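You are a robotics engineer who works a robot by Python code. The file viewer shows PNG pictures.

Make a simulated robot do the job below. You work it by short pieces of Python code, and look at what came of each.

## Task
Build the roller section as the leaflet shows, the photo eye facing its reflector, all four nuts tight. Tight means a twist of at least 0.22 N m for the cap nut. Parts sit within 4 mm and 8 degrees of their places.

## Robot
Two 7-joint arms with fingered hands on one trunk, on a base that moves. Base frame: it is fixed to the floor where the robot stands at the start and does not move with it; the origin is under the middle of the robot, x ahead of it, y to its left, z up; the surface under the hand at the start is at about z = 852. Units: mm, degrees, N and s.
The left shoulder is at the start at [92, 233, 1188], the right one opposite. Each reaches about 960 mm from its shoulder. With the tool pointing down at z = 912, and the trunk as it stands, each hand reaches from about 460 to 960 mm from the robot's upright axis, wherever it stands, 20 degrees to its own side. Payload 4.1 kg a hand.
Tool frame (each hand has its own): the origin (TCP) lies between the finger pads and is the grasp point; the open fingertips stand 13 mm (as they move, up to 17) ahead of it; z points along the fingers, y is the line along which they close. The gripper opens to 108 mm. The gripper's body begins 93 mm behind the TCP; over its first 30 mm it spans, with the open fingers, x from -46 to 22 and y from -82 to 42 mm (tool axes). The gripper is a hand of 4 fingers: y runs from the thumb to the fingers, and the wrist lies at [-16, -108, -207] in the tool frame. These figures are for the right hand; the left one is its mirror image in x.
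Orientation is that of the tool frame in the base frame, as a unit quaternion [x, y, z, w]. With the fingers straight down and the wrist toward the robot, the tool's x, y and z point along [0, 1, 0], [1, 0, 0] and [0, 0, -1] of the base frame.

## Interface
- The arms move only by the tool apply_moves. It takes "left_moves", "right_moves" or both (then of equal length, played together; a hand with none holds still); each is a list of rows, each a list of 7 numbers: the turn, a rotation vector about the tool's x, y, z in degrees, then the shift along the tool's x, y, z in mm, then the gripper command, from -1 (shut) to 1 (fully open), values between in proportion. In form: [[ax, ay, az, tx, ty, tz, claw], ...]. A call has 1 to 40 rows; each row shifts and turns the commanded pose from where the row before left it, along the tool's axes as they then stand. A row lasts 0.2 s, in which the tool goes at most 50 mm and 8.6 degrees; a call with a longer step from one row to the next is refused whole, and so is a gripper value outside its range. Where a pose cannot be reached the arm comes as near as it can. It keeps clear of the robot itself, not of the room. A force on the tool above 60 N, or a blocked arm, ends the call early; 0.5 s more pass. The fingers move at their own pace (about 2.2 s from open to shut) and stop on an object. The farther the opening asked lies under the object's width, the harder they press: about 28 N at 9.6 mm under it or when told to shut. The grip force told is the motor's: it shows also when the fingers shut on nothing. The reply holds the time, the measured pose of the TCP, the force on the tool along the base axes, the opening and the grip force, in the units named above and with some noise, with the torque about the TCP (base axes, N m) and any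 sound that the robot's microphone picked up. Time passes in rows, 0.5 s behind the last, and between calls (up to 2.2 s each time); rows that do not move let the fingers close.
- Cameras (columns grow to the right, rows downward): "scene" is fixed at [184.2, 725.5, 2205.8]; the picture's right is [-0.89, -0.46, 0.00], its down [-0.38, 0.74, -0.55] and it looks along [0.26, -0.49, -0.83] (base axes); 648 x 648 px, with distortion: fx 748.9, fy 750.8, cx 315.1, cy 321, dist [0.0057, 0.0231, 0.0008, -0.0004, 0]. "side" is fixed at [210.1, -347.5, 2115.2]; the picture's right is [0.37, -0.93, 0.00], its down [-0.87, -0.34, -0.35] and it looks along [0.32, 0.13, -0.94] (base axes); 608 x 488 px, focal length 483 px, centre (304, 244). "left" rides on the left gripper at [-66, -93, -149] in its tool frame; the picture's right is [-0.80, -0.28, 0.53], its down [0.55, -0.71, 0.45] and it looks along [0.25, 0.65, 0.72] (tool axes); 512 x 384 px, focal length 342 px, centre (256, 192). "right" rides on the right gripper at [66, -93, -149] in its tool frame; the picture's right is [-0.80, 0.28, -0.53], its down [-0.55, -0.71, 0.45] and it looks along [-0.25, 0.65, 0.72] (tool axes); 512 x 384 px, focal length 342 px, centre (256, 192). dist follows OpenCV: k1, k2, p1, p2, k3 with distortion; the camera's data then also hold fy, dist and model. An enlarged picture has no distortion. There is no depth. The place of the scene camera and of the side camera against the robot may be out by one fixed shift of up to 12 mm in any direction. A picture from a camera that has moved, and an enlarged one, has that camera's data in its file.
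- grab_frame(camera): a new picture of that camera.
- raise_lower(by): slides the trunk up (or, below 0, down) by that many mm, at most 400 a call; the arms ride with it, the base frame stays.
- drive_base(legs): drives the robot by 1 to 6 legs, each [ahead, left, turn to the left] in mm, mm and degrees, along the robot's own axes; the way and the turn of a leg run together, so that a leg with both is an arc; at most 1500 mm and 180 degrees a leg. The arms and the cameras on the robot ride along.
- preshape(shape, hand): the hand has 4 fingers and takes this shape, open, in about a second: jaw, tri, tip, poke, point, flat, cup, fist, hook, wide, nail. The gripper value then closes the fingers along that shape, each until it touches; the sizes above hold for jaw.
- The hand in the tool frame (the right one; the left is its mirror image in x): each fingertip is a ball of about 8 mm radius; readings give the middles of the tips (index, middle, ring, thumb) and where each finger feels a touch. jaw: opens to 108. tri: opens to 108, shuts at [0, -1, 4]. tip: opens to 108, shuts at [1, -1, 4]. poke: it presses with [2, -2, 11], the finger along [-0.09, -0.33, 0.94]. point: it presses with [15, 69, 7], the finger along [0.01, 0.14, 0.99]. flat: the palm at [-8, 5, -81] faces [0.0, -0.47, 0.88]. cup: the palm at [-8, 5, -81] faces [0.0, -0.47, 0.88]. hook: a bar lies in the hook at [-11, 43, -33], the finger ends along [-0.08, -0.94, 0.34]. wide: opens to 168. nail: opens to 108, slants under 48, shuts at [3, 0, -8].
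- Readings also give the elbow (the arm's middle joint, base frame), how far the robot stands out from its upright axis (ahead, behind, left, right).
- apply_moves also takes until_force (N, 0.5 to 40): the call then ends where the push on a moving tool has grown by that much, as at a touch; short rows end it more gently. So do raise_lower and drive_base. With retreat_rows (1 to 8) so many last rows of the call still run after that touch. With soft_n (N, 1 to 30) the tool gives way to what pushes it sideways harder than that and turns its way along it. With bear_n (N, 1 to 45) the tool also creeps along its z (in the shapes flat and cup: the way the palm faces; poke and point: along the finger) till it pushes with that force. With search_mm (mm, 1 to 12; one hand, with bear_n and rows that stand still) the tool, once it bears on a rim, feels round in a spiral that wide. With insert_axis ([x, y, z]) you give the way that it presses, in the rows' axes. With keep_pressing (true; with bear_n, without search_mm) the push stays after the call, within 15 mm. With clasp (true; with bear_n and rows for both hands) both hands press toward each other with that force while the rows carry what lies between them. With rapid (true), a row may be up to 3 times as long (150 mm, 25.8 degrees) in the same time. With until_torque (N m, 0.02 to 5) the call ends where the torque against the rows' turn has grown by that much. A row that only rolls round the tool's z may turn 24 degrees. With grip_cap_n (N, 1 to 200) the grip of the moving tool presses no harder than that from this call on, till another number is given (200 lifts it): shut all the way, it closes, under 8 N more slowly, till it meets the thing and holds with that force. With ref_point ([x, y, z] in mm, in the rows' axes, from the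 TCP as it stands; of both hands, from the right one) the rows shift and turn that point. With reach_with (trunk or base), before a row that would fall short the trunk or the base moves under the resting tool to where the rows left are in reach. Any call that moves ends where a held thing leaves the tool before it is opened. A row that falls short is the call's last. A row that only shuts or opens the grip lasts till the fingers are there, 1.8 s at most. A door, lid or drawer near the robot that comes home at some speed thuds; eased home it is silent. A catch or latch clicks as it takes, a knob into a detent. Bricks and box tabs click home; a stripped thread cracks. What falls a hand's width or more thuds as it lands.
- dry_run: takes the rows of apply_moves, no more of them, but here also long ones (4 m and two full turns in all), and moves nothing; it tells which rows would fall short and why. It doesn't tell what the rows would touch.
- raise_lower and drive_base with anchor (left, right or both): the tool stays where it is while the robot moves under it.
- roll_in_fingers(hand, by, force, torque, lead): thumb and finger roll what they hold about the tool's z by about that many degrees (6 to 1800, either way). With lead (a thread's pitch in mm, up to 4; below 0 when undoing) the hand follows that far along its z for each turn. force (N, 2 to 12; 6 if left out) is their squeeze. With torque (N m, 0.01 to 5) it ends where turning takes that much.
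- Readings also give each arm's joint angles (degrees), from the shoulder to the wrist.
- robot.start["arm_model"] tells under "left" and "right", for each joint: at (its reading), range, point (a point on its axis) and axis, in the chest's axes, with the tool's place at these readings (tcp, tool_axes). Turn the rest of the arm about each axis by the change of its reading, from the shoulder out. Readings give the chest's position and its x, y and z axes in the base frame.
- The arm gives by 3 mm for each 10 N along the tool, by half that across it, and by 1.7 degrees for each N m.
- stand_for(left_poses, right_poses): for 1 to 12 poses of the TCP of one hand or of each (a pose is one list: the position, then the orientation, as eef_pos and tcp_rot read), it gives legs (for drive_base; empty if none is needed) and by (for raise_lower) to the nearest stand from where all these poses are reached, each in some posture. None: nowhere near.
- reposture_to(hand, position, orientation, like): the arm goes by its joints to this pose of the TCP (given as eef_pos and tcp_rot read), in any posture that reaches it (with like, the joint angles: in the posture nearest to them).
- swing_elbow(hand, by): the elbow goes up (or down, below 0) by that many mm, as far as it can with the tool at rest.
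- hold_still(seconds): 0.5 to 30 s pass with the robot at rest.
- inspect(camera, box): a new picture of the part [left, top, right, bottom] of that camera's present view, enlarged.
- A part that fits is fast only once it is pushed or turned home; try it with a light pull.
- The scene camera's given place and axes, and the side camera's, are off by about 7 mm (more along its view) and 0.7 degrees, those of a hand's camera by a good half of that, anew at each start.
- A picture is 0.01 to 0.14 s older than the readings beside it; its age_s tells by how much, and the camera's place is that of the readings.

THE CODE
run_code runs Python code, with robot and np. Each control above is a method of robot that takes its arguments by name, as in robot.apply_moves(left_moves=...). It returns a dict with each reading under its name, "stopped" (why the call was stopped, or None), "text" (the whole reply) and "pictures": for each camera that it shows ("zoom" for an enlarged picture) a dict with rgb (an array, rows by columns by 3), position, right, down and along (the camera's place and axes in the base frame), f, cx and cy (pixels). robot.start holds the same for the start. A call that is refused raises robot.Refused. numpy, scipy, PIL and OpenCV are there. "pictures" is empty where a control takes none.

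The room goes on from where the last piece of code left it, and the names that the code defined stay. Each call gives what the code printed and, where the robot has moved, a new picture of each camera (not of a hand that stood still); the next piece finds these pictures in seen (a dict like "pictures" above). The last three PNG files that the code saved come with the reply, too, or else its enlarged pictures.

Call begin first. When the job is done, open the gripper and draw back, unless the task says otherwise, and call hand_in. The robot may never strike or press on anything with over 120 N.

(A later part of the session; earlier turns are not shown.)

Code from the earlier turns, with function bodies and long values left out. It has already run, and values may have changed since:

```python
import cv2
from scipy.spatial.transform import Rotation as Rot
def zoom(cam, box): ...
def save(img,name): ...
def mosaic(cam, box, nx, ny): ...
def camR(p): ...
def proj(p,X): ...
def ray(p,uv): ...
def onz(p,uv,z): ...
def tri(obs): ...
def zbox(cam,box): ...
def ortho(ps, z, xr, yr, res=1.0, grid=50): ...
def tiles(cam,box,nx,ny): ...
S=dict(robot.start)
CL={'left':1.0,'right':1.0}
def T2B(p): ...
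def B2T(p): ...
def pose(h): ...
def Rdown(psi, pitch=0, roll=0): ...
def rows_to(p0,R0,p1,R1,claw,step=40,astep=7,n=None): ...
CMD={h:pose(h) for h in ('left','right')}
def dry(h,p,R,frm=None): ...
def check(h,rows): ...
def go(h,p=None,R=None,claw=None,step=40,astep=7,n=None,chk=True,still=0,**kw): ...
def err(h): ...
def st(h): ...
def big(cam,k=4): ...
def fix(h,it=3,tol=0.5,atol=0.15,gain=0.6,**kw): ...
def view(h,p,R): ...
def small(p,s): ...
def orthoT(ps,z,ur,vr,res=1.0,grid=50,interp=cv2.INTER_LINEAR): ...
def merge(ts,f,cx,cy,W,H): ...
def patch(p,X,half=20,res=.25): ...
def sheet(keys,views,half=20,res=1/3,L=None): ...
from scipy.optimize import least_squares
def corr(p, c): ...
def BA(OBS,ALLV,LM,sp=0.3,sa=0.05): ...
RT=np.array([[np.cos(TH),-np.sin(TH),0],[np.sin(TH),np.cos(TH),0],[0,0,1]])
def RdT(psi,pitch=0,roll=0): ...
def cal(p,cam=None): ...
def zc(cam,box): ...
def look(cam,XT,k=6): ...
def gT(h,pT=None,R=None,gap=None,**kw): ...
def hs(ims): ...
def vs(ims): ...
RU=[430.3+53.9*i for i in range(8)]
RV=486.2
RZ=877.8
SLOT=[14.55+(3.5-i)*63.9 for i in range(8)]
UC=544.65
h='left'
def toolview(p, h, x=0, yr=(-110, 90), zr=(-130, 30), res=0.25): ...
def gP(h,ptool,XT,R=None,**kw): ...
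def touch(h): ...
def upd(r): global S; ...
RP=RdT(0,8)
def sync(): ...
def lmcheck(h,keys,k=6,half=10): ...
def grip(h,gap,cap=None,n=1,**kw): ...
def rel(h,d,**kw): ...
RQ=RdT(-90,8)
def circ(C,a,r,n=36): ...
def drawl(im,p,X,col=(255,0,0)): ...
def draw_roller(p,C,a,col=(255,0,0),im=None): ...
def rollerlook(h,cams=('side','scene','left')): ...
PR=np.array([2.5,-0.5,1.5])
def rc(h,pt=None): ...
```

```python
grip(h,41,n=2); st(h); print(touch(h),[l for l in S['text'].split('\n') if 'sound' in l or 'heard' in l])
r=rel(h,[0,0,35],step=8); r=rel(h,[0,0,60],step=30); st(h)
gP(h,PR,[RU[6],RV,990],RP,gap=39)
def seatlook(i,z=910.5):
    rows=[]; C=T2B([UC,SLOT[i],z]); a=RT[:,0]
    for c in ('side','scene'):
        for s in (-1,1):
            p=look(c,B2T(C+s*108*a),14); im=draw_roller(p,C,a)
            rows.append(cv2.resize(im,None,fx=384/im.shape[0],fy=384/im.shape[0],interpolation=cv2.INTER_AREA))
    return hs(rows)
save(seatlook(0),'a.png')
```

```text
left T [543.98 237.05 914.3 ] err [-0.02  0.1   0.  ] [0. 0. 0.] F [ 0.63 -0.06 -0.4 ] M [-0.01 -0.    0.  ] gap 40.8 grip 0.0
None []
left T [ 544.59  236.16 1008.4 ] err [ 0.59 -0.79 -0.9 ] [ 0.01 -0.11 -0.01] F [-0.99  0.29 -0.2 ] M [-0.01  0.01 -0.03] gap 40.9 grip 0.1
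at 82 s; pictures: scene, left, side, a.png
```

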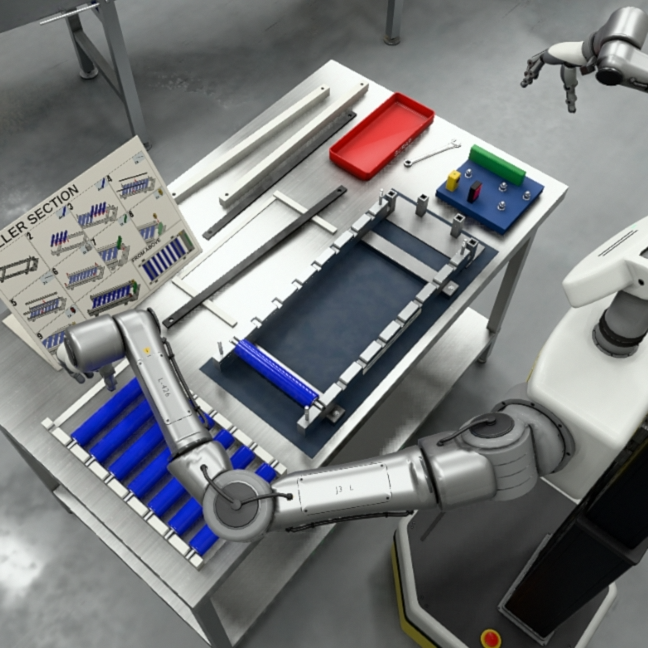

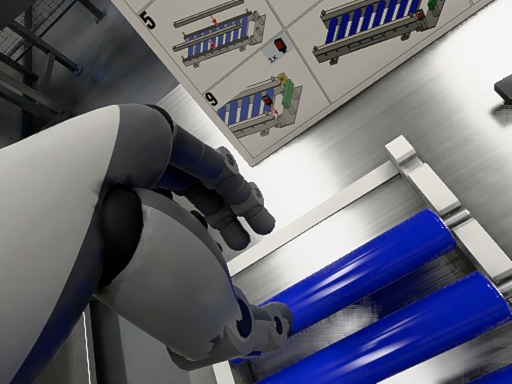

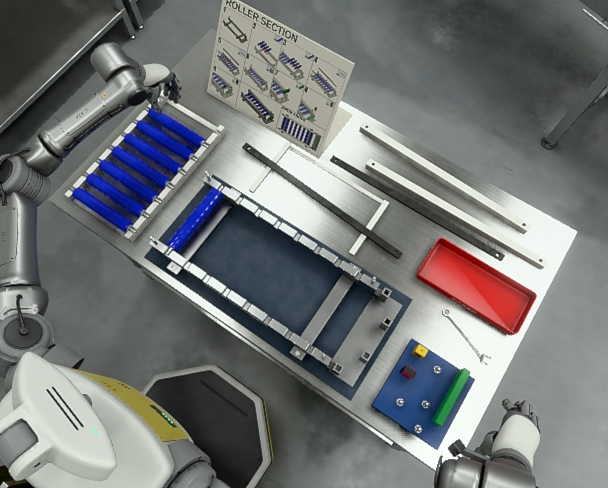

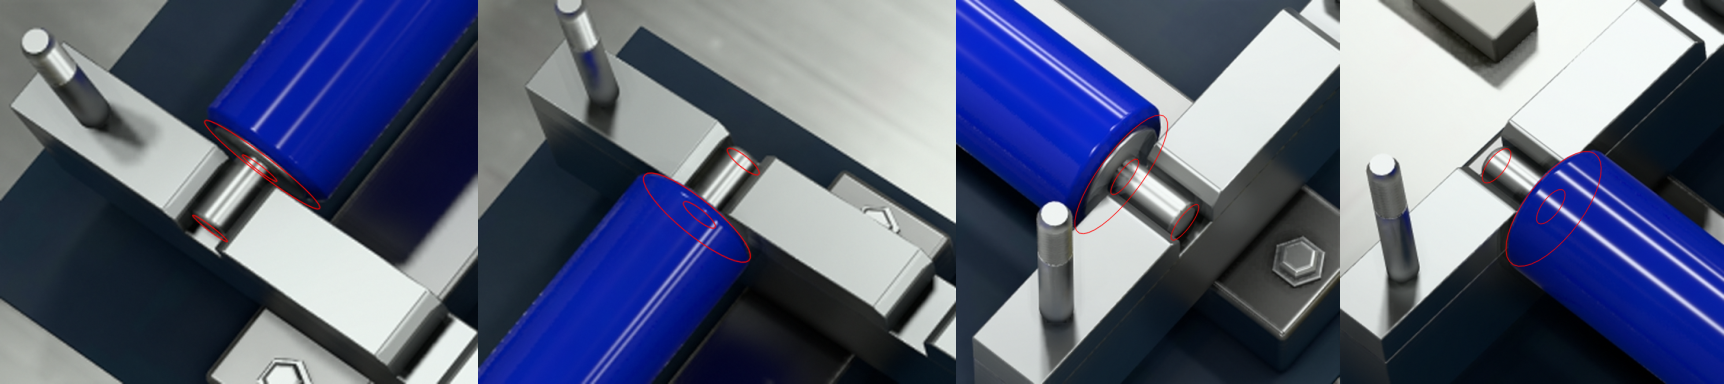

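```python
def sounds(): return [l for l in S['text'].split('\n') if any(w in l for w in('sound','heard','thud','click','crack'))]
def pick_roller(j):
    global PR
    h='left'; P0=np.array([3,-0.7,1.])
    gP(h,P0,[RU[j],RV,990],RP,gap=39); gP(h,P0,[RU[j],RV,912],still=2); fix(h,3,tol=.7,atol=.3)
    r=gP(h,P0,[RU[j],RV,RZ],step=5,until_force=4)
    if r['stopped']: st(h); print(touch(h)); raise RuntimeError('touch on the way down')
    fix(h,1,tol=1,atol=.4)
    grip(h,20,cap=20,n=3); P,R=pose(h); PR=R.T@(T2B([RU[j],RV,RZ])-P); print('in hand',PR,'gap',S['left_finger_gap'])
    assert 26<S['left_finger_gap']<33
    rel(h,[0,0,15],step=4); rel(h,[0,0,45],step=12)
    gT(h,[min(RU[j],760),RV-3,1020],step=25,still=3); print('weight',S.get('left_mean force'),S['left_finger_gap'])
    assert 26<S['left_finger_gap']<33
def over_slot(i):
    h='left'
    gP(h,PR,[UC,SLOT[i],1020],RQ,step=30,astep=6)
    gP(h,PR,[UC,SLOT[i],940],step=20,still=2); fix(h,3,tol=.6,atol=.3); print('over',rc(h),S['left_joint angles'])
def set_roller(i):
    h='left'
    r=gP(h,PR,[UC,SLOT[i],904],step=2.5,until_force=4); c=rc(h); print('down',c,B2T(S['left_wrist_force']))
    if c[2]>914.5: raise RuntimeError('stopped high')
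    grip(h,41,n=2); print(sounds())
    rel(h,[0,0,32],step=8); rel(h,[0,0,70],step=35)
pick_roller(6); over_slot(1)
save(rollerlook(h),'a.png')
```

```text
in hand [ 3.58 -1.78  1.06] gap 28.2
weight [-0.26, 0.02, -1.88] 27.4
over [544.61 174.6  940.61] [51.5, 58.1, -39.5, 121.8, 93.5, -80.2, -22.0]
at 102 s; pictures: scene, left, side, a.png
```

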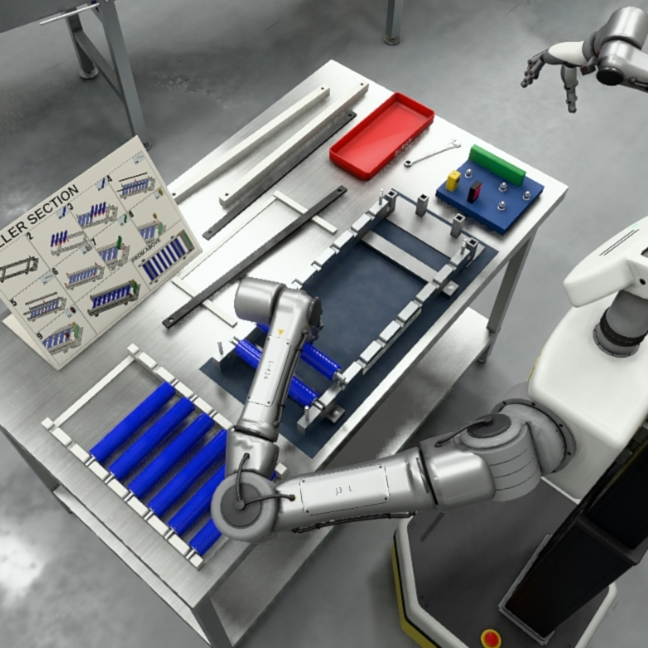

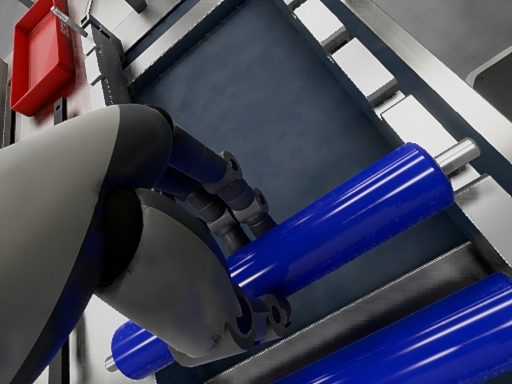

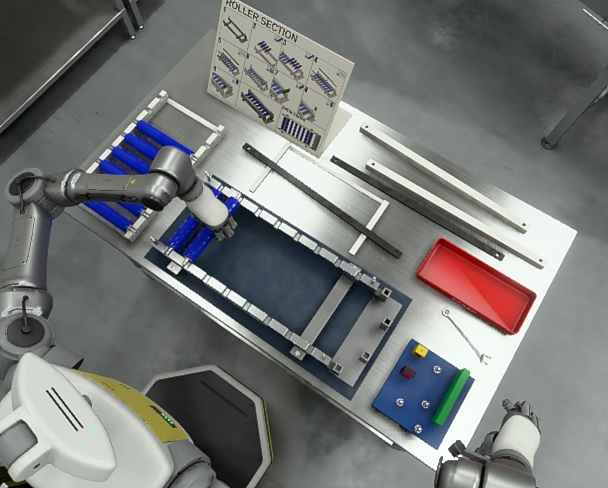

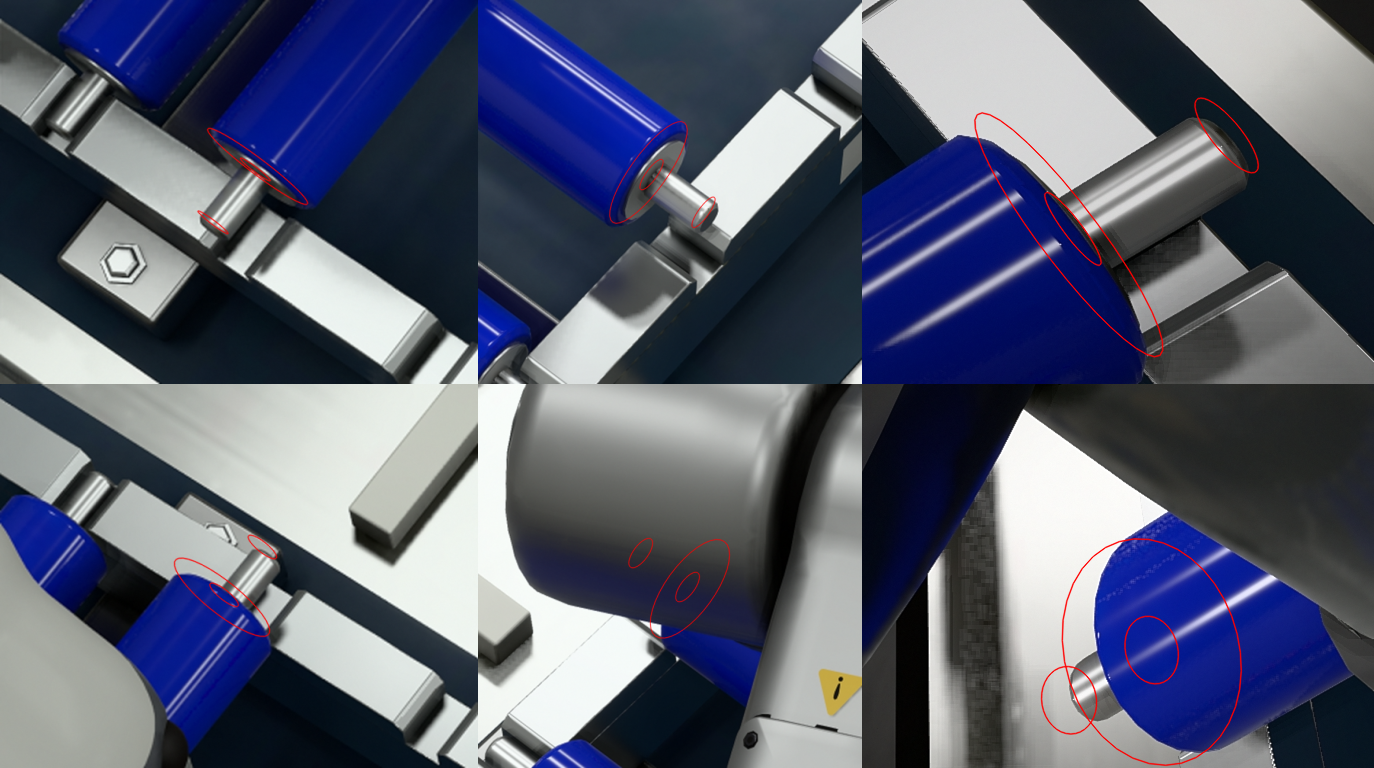

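```python
PR=np.array([2.8,-1.3,4.5]); print(rc(h))
set_roller(1)
gP(h,PR,[RU[5],RV,990],RP,gap=39)
save(seatlook(1),'a.png')
```

```text
[543.84 174.61 937.14]
STOPPED: stopped in row 13 (left hand): the force on the tool changed by as much as was asked; the commanded pose now lies on the row's line, as far along as the tool got
down [544.98 175.49 910.14] [-1.26  2.38 -0.7 ]
[]
at 112 s; pictures: scene, left, side, a.png
```

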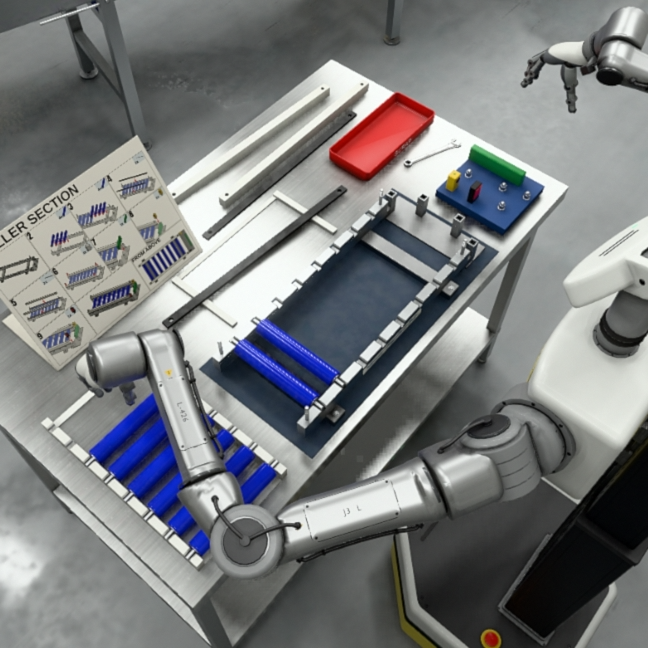

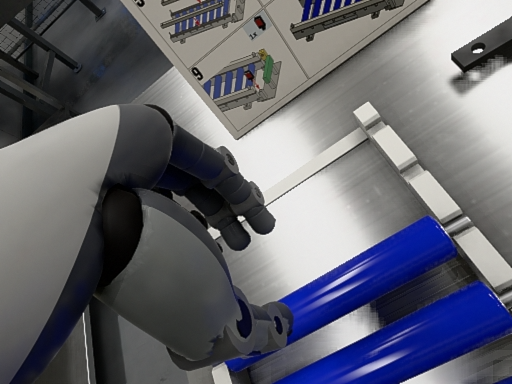

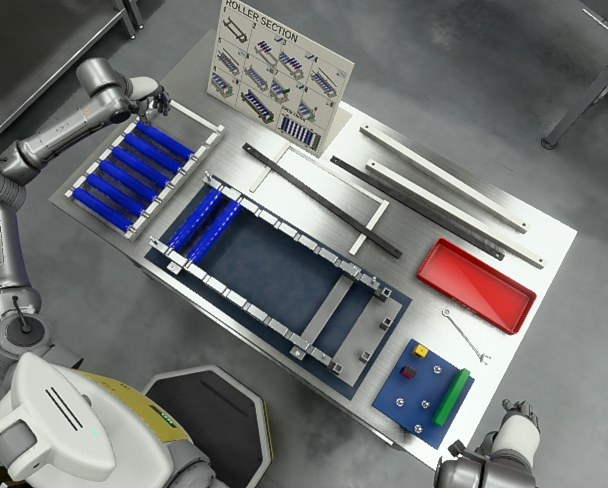

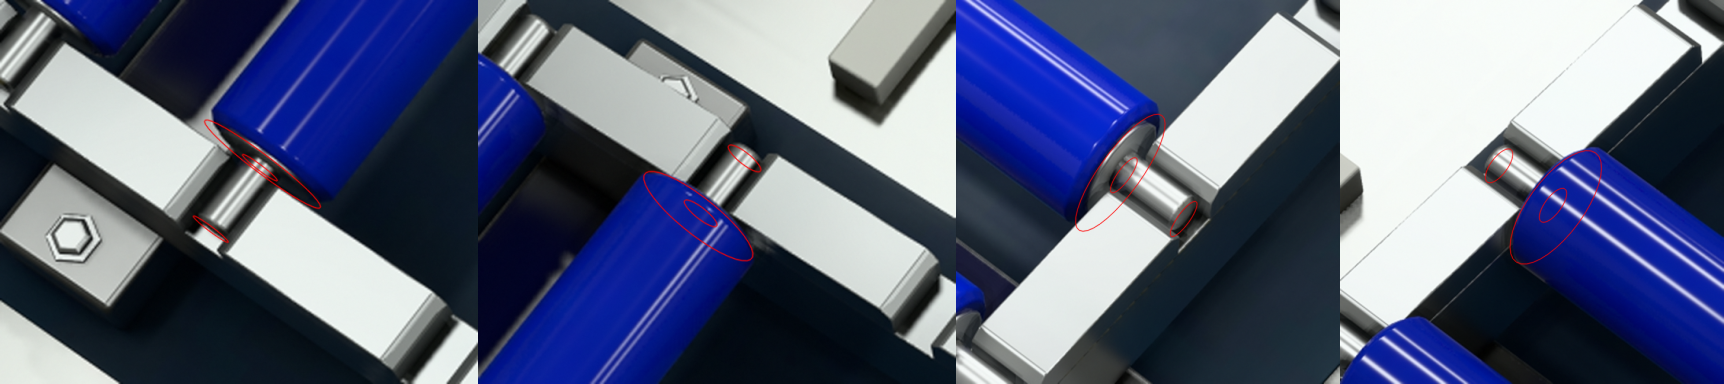

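```python
def pick_roller(j):
    global PR
    h='left'; P0=np.array([1.5,-1.0,-2.])
    gP(h,P0,[RU[j],RV,990],RP,gap=39); gP(h,P0,[RU[j],RV,915],still=2); fix(h,3,tol=.7,atol=.3)
    r=gP(h,P0,[RU[j],RV,RZ],step=5,until_force=4)
    if r['stopped']: st(h); print(touch(h)); raise RuntimeError('touch on the way down')
    fix(h,1,tol=1,atol=.4)
    grip(h,20,cap=20,n=3); P,R=pose(h); PR=R.T@(T2B([RU[j],RV,RZ])-P); print('in hand',PR,'gap',S['left_finger_gap'])
    assert 26<S['left_finger_gap']<33
    rel(h,[0,0,15],step=4); rel(h,[0,0,45],step=12)
    gT(h,[min(RU[j],760),RV-3,1020],step=25,still=3); print('weight',S.get('left_mean force'),S['left_finger_gap'])
    assert 26<S['left_finger_gap']<33
pick_roller(5); over_slot(2); print(S['left_finger_gap'],touch(h))
save(rollerlook(h),'a.png')
```

```text
in hand [ 1.76 -1.76  0.14] gap 27.0
weight [-0.09, -0.38, -1.7] 26.9
over [544.41 110.79 939.81] [55.3, 50.3, -43.8, 121.0, 88.2, -80.1, -15.7]
27.3 [[-8.3, 15.9, 3.6], [9.5, 15.7, 3.4], [26.5, 16.4, 0.1], [0.4, -17.6, 3.4]]
at 132 s; pictures: scene, left, side, a.png
```

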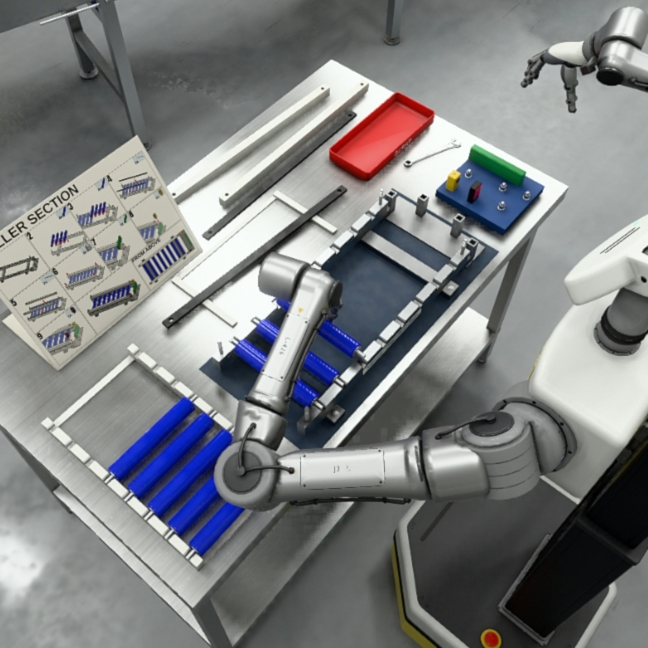

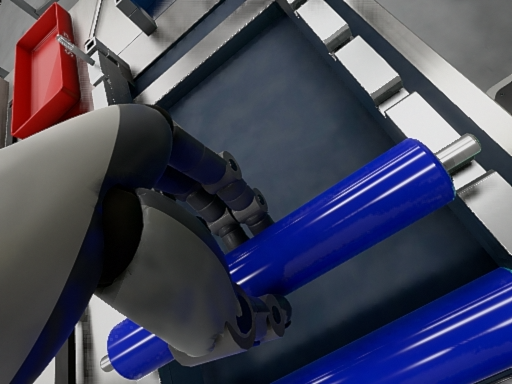

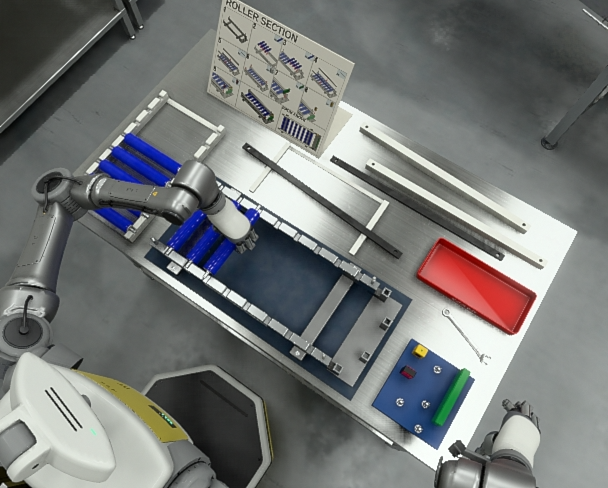

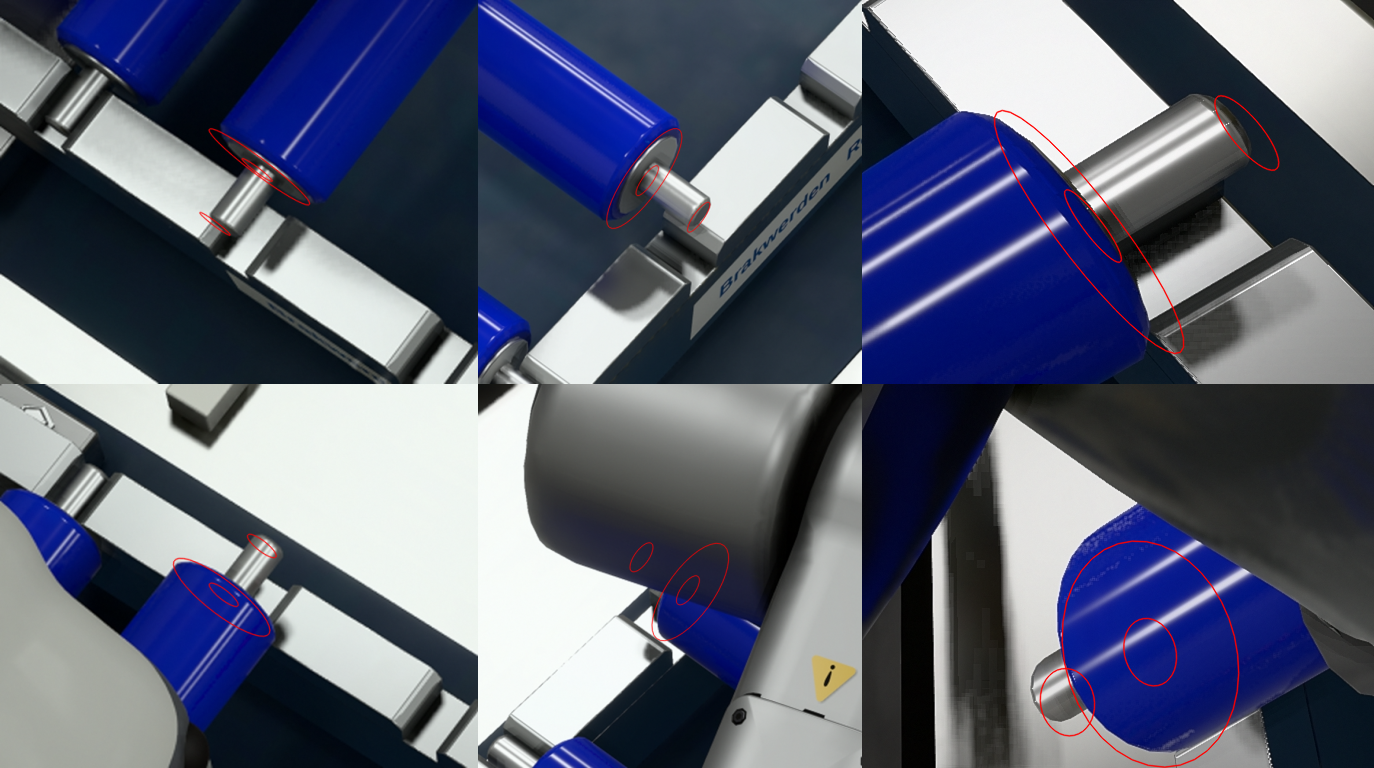

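```python
from scipy.spatial import ConvexHull
def bluepts(p):
    im=p['rgb'].astype(np.float32); b=im[...,2]; m=(b-1.9*np.maximum(im[...,0],im[...,1])>12)&(b>48)
    m=cv2.morphologyEx(m.astype(np.uint8),cv2.MORPH_CLOSE,np.ones((9,9),np.uint8))
    cs,_=cv2.findContours(m,cv2.RETR_EXTERNAL,cv2.CHAIN_APPROX_NONE)
    pts=np.vstack([c[:,0] for c in cs if len(c)>100]+[np.zeros((0,2))]).astype(float); H,W=m.shape
    pts=pts[(pts[:,0]>2)&(pts[:,0]<W-3)&(pts[:,1]>2)&(pts[:,1]<H-3)]
    return pts[::3]+.5
def hull_d(p,C,a,pts):
    X=np.vstack([circ(C+s*a,a,r,32) for s,r in ((-100.3,15),(-98.7,16.7),(98.7,16.7),(100.3,15))])
    E=ConvexHull(proj(p,X)).equations
    return (pts@E[:,:2].T+E[:,2]).max(1)+.5
def fit_roller(h='left',show=None):
    P,R=pose(h); C0=P+R@PR; a0=R[:,0]
    ps=[look('left',B2T(C0-80*a0),2.5),look('left',B2T(C0+90*a0),4),look('side',B2T(C0),5),look('scene',B2T(C0),5)]
    pts=[bluepts(p) for p in ps]; sc=[np.linalg.norm(C0-p['position'])/p['f'] for p in ps]
    def mod(x):
        a=a0+R[:,1]*x[3]/110+R[:,2]*x[4]/110; return C0+R@x[:3],a/np.linalg.norm(a)
    x=np.zeros(5)
    for thr in (4.5,2,1):
        sel=[q[np.abs(hull_d(p,*mod(x),q))*s<thr] for p,q,s in zip(ps,pts,sc)]
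        f=lambda x:np.concatenate([hull_d(p,*mod(x),q)*s for p,q,s in zip(ps,sel,sc) if len(q)]+[x*.1])
        x=least_squares(f,x,loss='cauchy',f_scale=thr/4,diff_step=None).x
    C,a=mod(x); print('fit',x,[len(s) for s in sel],'rms',np.sqrt((f(x)**2).mean()).round(2))
    if show:
        ims=[]
        for p,q in zip(ps,sel):
            im=draw_roller(p,C,a)
            for u,v in q: im[int(v),int(u)]=(0,255,0)
            ims.append(cv2.resize(im,None,fx=384/im.shape[0],fy=384/im.shape[0],interpolation=cv2.INTER_AREA))
        save(hs(ims),show)
    return R.T@(C-P),x
pr,x=fit_roller(show='a.png'); print(pr,rc(h,pr))
```

```text
fit [ 1.73  1.83 -0.76  1.01  0.32] [187, 165, 77, 128] rms 0.49
[ 3.49  0.07 -0.62] [546.13 108.87 940.32]
at 132 s; pictures: a.png
```

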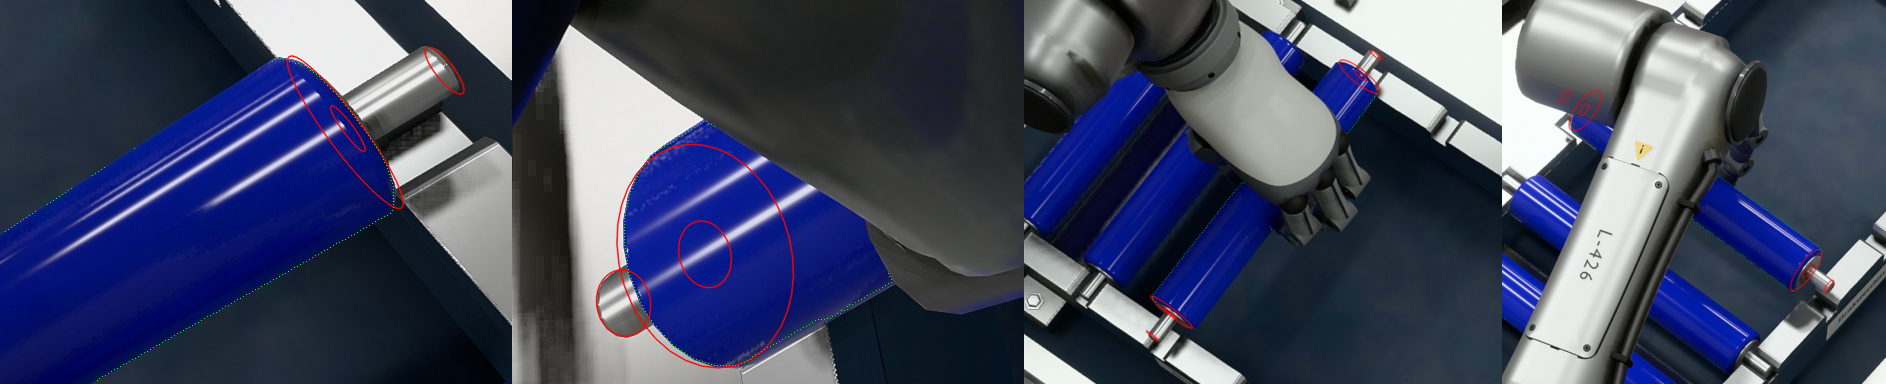

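```python
def align(i,pr,x):
    global PR
    PR=pr
    R=RQ@Rot.from_euler('z',-np.degrees(x[3]/110),degrees=True).as_matrix()
    gP(h,PR,[UC-.3,SLOT[i],936],R,step=4,still=1); fix(h,2,tol=.7,atol=.35); print('aligned',rc(h))
align(2,pr,x); set_roller(2)
def do_roller(i):
    pick_roller(7-i); over_slot(i); pr,x=fit_roller()
    assert np.abs(x).max()<5
    align(i,pr,x); set_roller(i)
do_roller(3)
gP(h,PR,[RU[3],RV,990],RP,gap=39)
save(vs([seatlook(2),seatlook(3)]),'a.png')
```

```text
aligned [544.44 110.09 935.71]
STOPPED: stopped in row 12 (left hand): the force on the tool changed by as much as was asked; the commanded pose now lies on the row's line, as far along as the tool got
down [545.55 110.13 912.51] [ 0.07 -1.21 -0.5 ]
[]
in hand [ 1.72 -1.3  -2.25] gap 28.3
weight [-0.37, 0.23, -1.49] 26.9
over [544.09  45.63 939.91] [58.7, 42.5, -47.7, 119.0, 83.4, -80.3, -10.0]
fit [-1.72  0.1   0.63 -0.78  1.59] [183, 167, 78, 96] rms 0.45
aligned [543.92  45.16 934.87]
STOPPED: stopped in row 11 (left hand): the force on the tool changed by as much as was asked; the commanded pose now lies on the row's line, as far along as the tool got
down [545.25  46.49 910.97] [0.5  0.52 0.6 ]
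[]
at 177 s; pictures: scene, left, side, a.png
```

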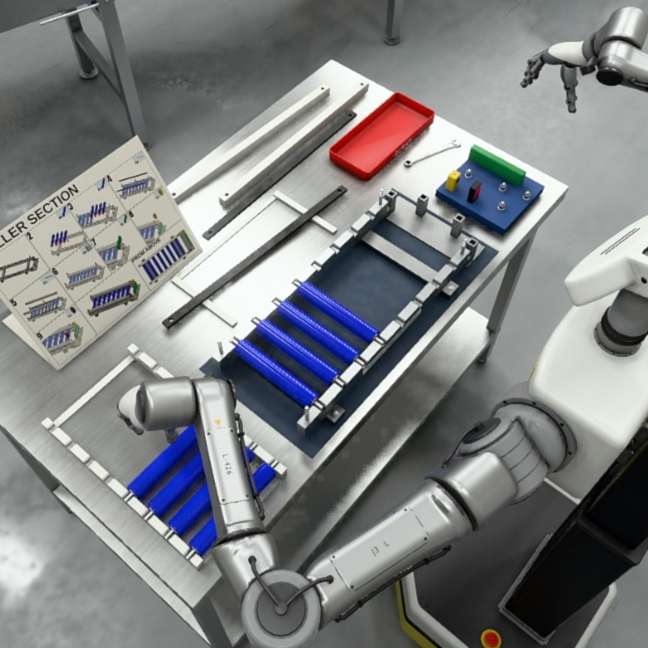

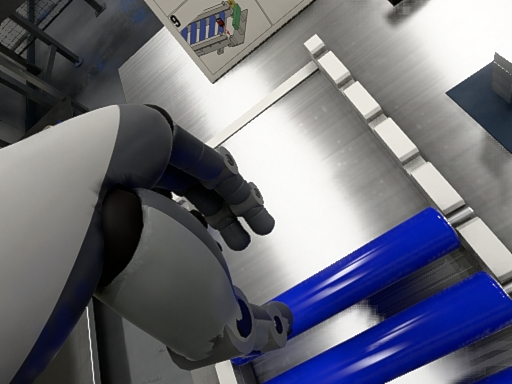

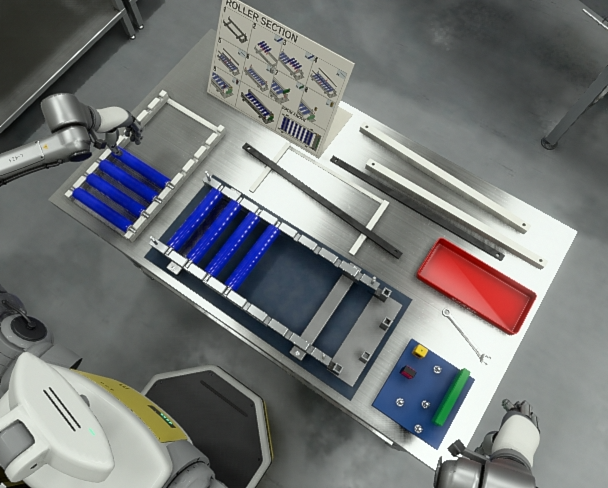

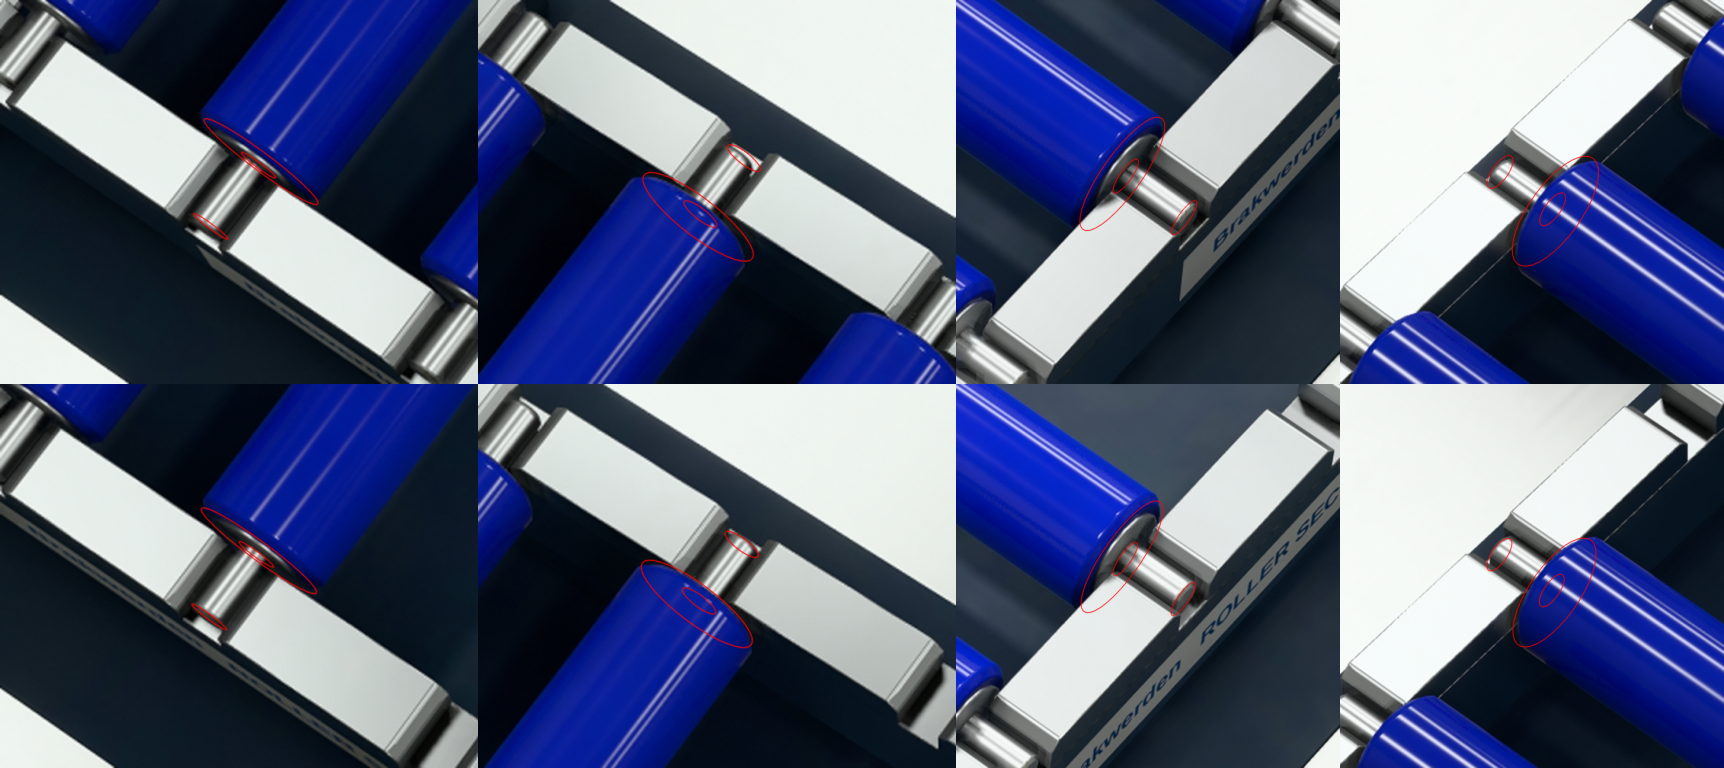

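```python
do_roller(4); do_roller(5)
gP(h,PR,[RU[1],RV,1010],RP,gap=39)
save(vs([seatlook(4),seatlook(5)]),'a.png')
```

```text
in hand [ 0.56 -0.43 -1.26] gap 28.4
weight [-0.09, 0.08, -1.51] 28.3
over [545.18 -16.63 941.6 ] [62.9, 35.0, -51.3, 114.8, 79.9, -79.9, -5.3]
fit [ 0.95 -0.61 -0.48  1.05  1.06] [192, 167, 67, 84] rms 0.4
aligned [546.2  -18.24 936.28]
STOPPED: stopped in row 13 (left hand): the force on the tool changed by as much as was asked; the commanded pose now lies on the row's line, as far along as the tool got
down [546.65 -18.85 910.38] [ 0.63  1.27 -1.6 ]
[]
in hand [ 0.74 -0.29 -2.58] gap 27.3
weight [0.08, -0.27, -1.3] 26.8
over [545.78 -80.76 939.5 ] [67.1, 27.4, -54.7, 109.3, 77.1, -79.0, -2.0]
fit [ 0.8  -0.34 -0.32  0.78  3.22] [171, 167, 73, 98] rms 0.42
aligned [545.26 -81.87 936.07]
STOPPED: stopped in row 12 (left hand): the force on the tool changed by as much as was asked; the commanded pose now lies on the row's line, as far along as the tool got
down [543.01 -80.13 912.67] [-0.48  0.3  -0.6 ]
[]
at 247 s; pictures: scene, left, side, a.png
```

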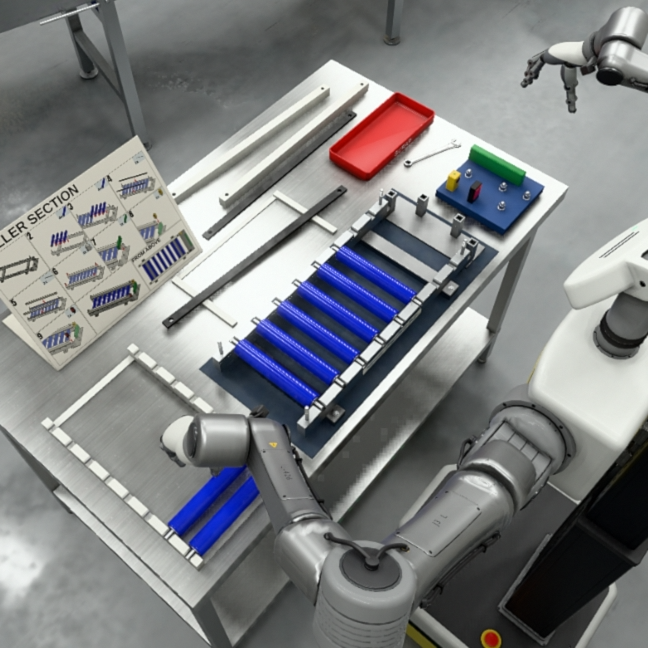

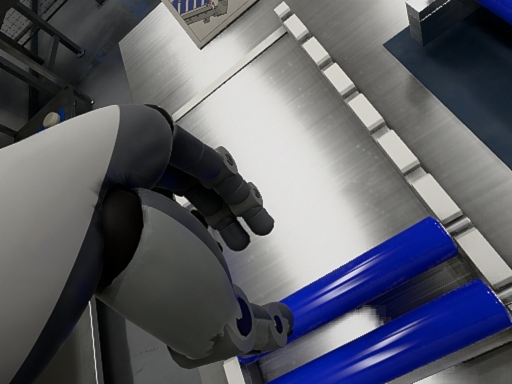

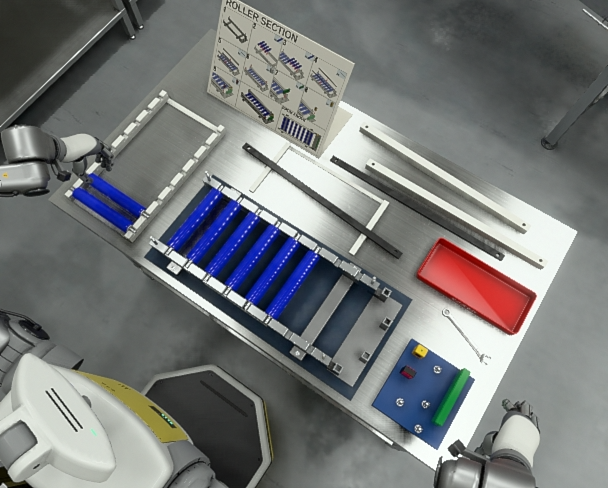

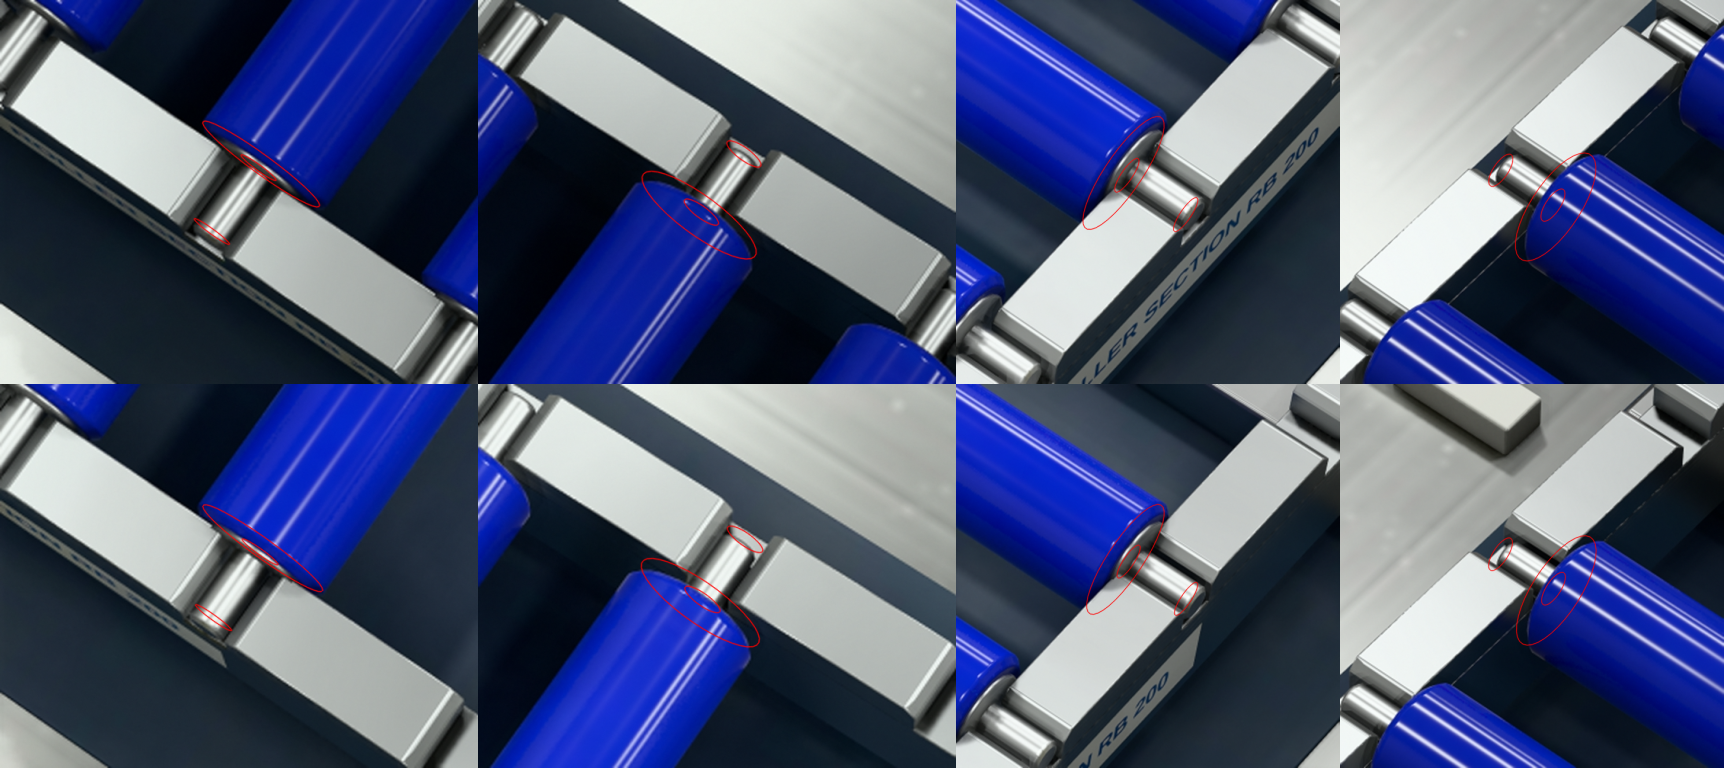

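```python
do_roller(6); print(S['left_joint angles']); do_roller(7)
gT(h,[520,350,1060],RdT(-30),gap=39)
save(vs([seatlook(6),seatlook(7)]),'a.png')
```

```text
in hand [ 0.42 -0.7  -2.02] gap 29.7
weight [0.09, -0.13, -1.63] 28.5
over [ 545.26 -144.53  939.6 ] [71.3, 19.7, -58.0, 102.1, 75.1, -76.9, 0.4]
fit [-1.41  2.65  1.68 -1.07  0.12] [159, 172, 83, 128] rms 0.36
aligned [ 544.57 -146.53  935.57]
STOPPED: stopped in row 11 (left hand): the force on the tool changed by as much as was asked; the commanded pose now lies on the row's line, as far along as the tool got
down [ 542.95 -144.85  915.77] [-0.07 -2.38 -0.5 ]
Traceback (most recent call last):
  File "code30", line 2, in <module>
    do_roller(6); print(S['left_joint angles']); do_roller(7)
    ~~~~~~~~~^^^
  File "code28", line 11, in do_roller
    align(i,pr,x); set_roller(i)
                   ~~~~~~~~~~^^^
  File "code24", line 22, in set_roller
    if c[2]>914.5: raise RuntimeError('stopped high')
                   ^^^^^^^^^^^^^^^^^^^^^^^^^^^^^^^^^^
RuntimeError: stopped high
at 275 s; pictures: scene, left, side, 706_zoom.png, 707_zoom.png, 708_zoom.png
```

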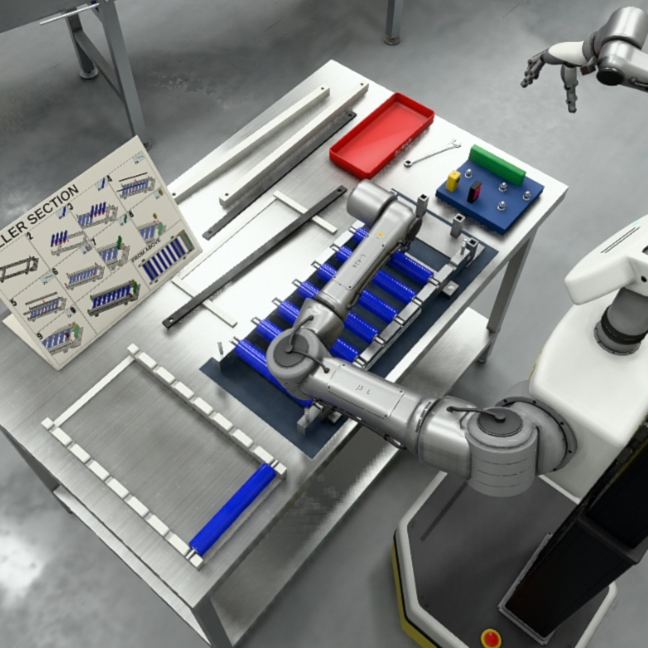

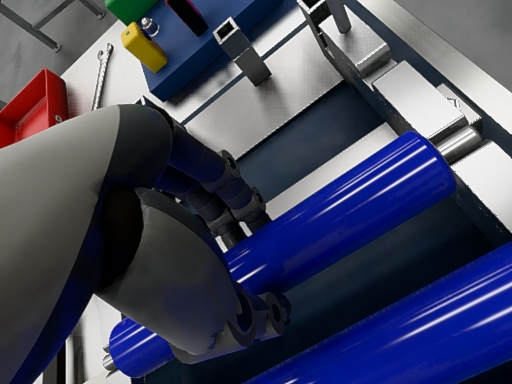

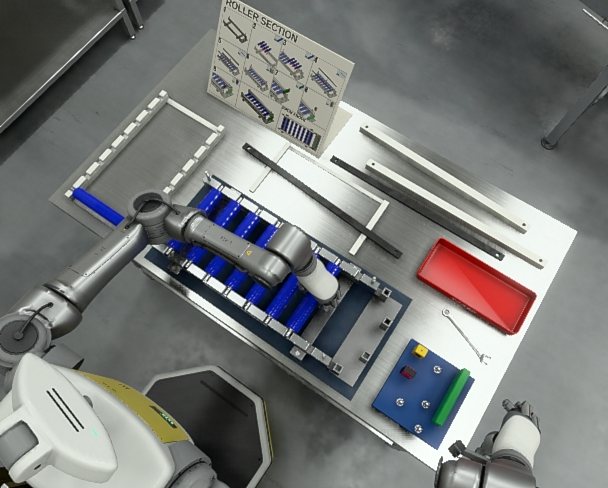

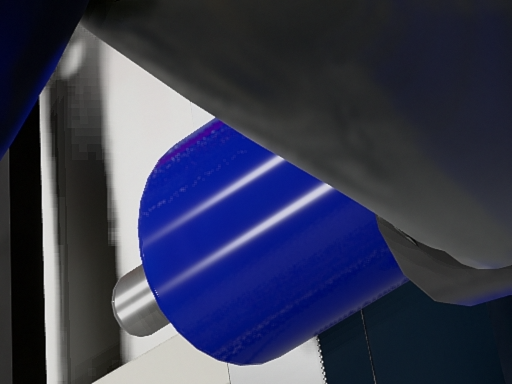

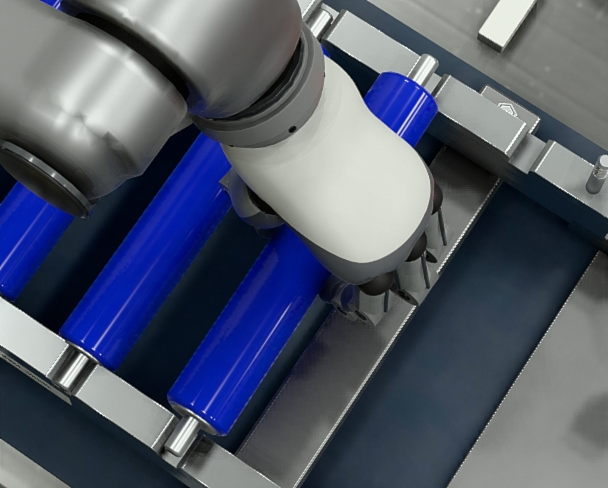

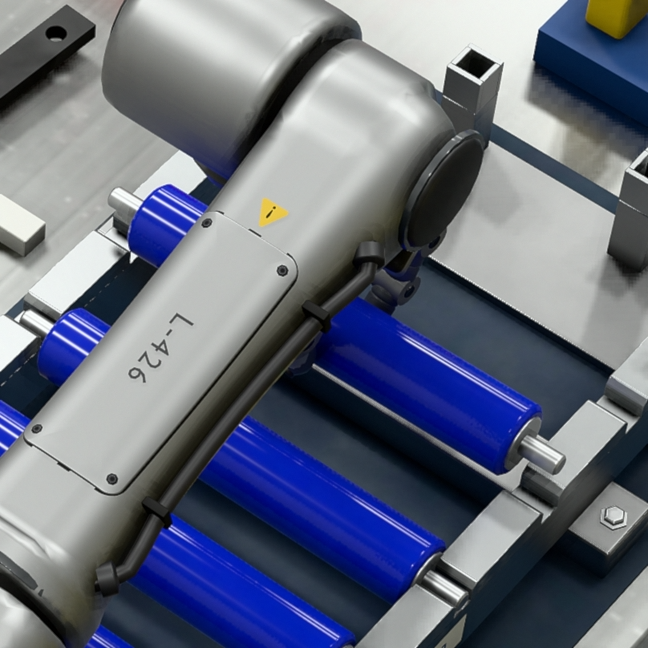

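```python
pr,x=fit_roller(); print(rc(h,pr),touch(h))
save(vs([seatlook(6),rollerlook(h)]),'a.png')
```

```text
fit [ 3.13 -2.16 -1.63 -0.35  1.36] [225, 165, 75, 141] rms 0.52
[ 546.1  -142.97  917.68] [[-9.4, 17.9, 3.4], [9.7, 17.3, 3.2], [26.9, 16.9, -1.3], [1.6, -17.6, 3.6]]
at 275 s; pictures: a.png
```

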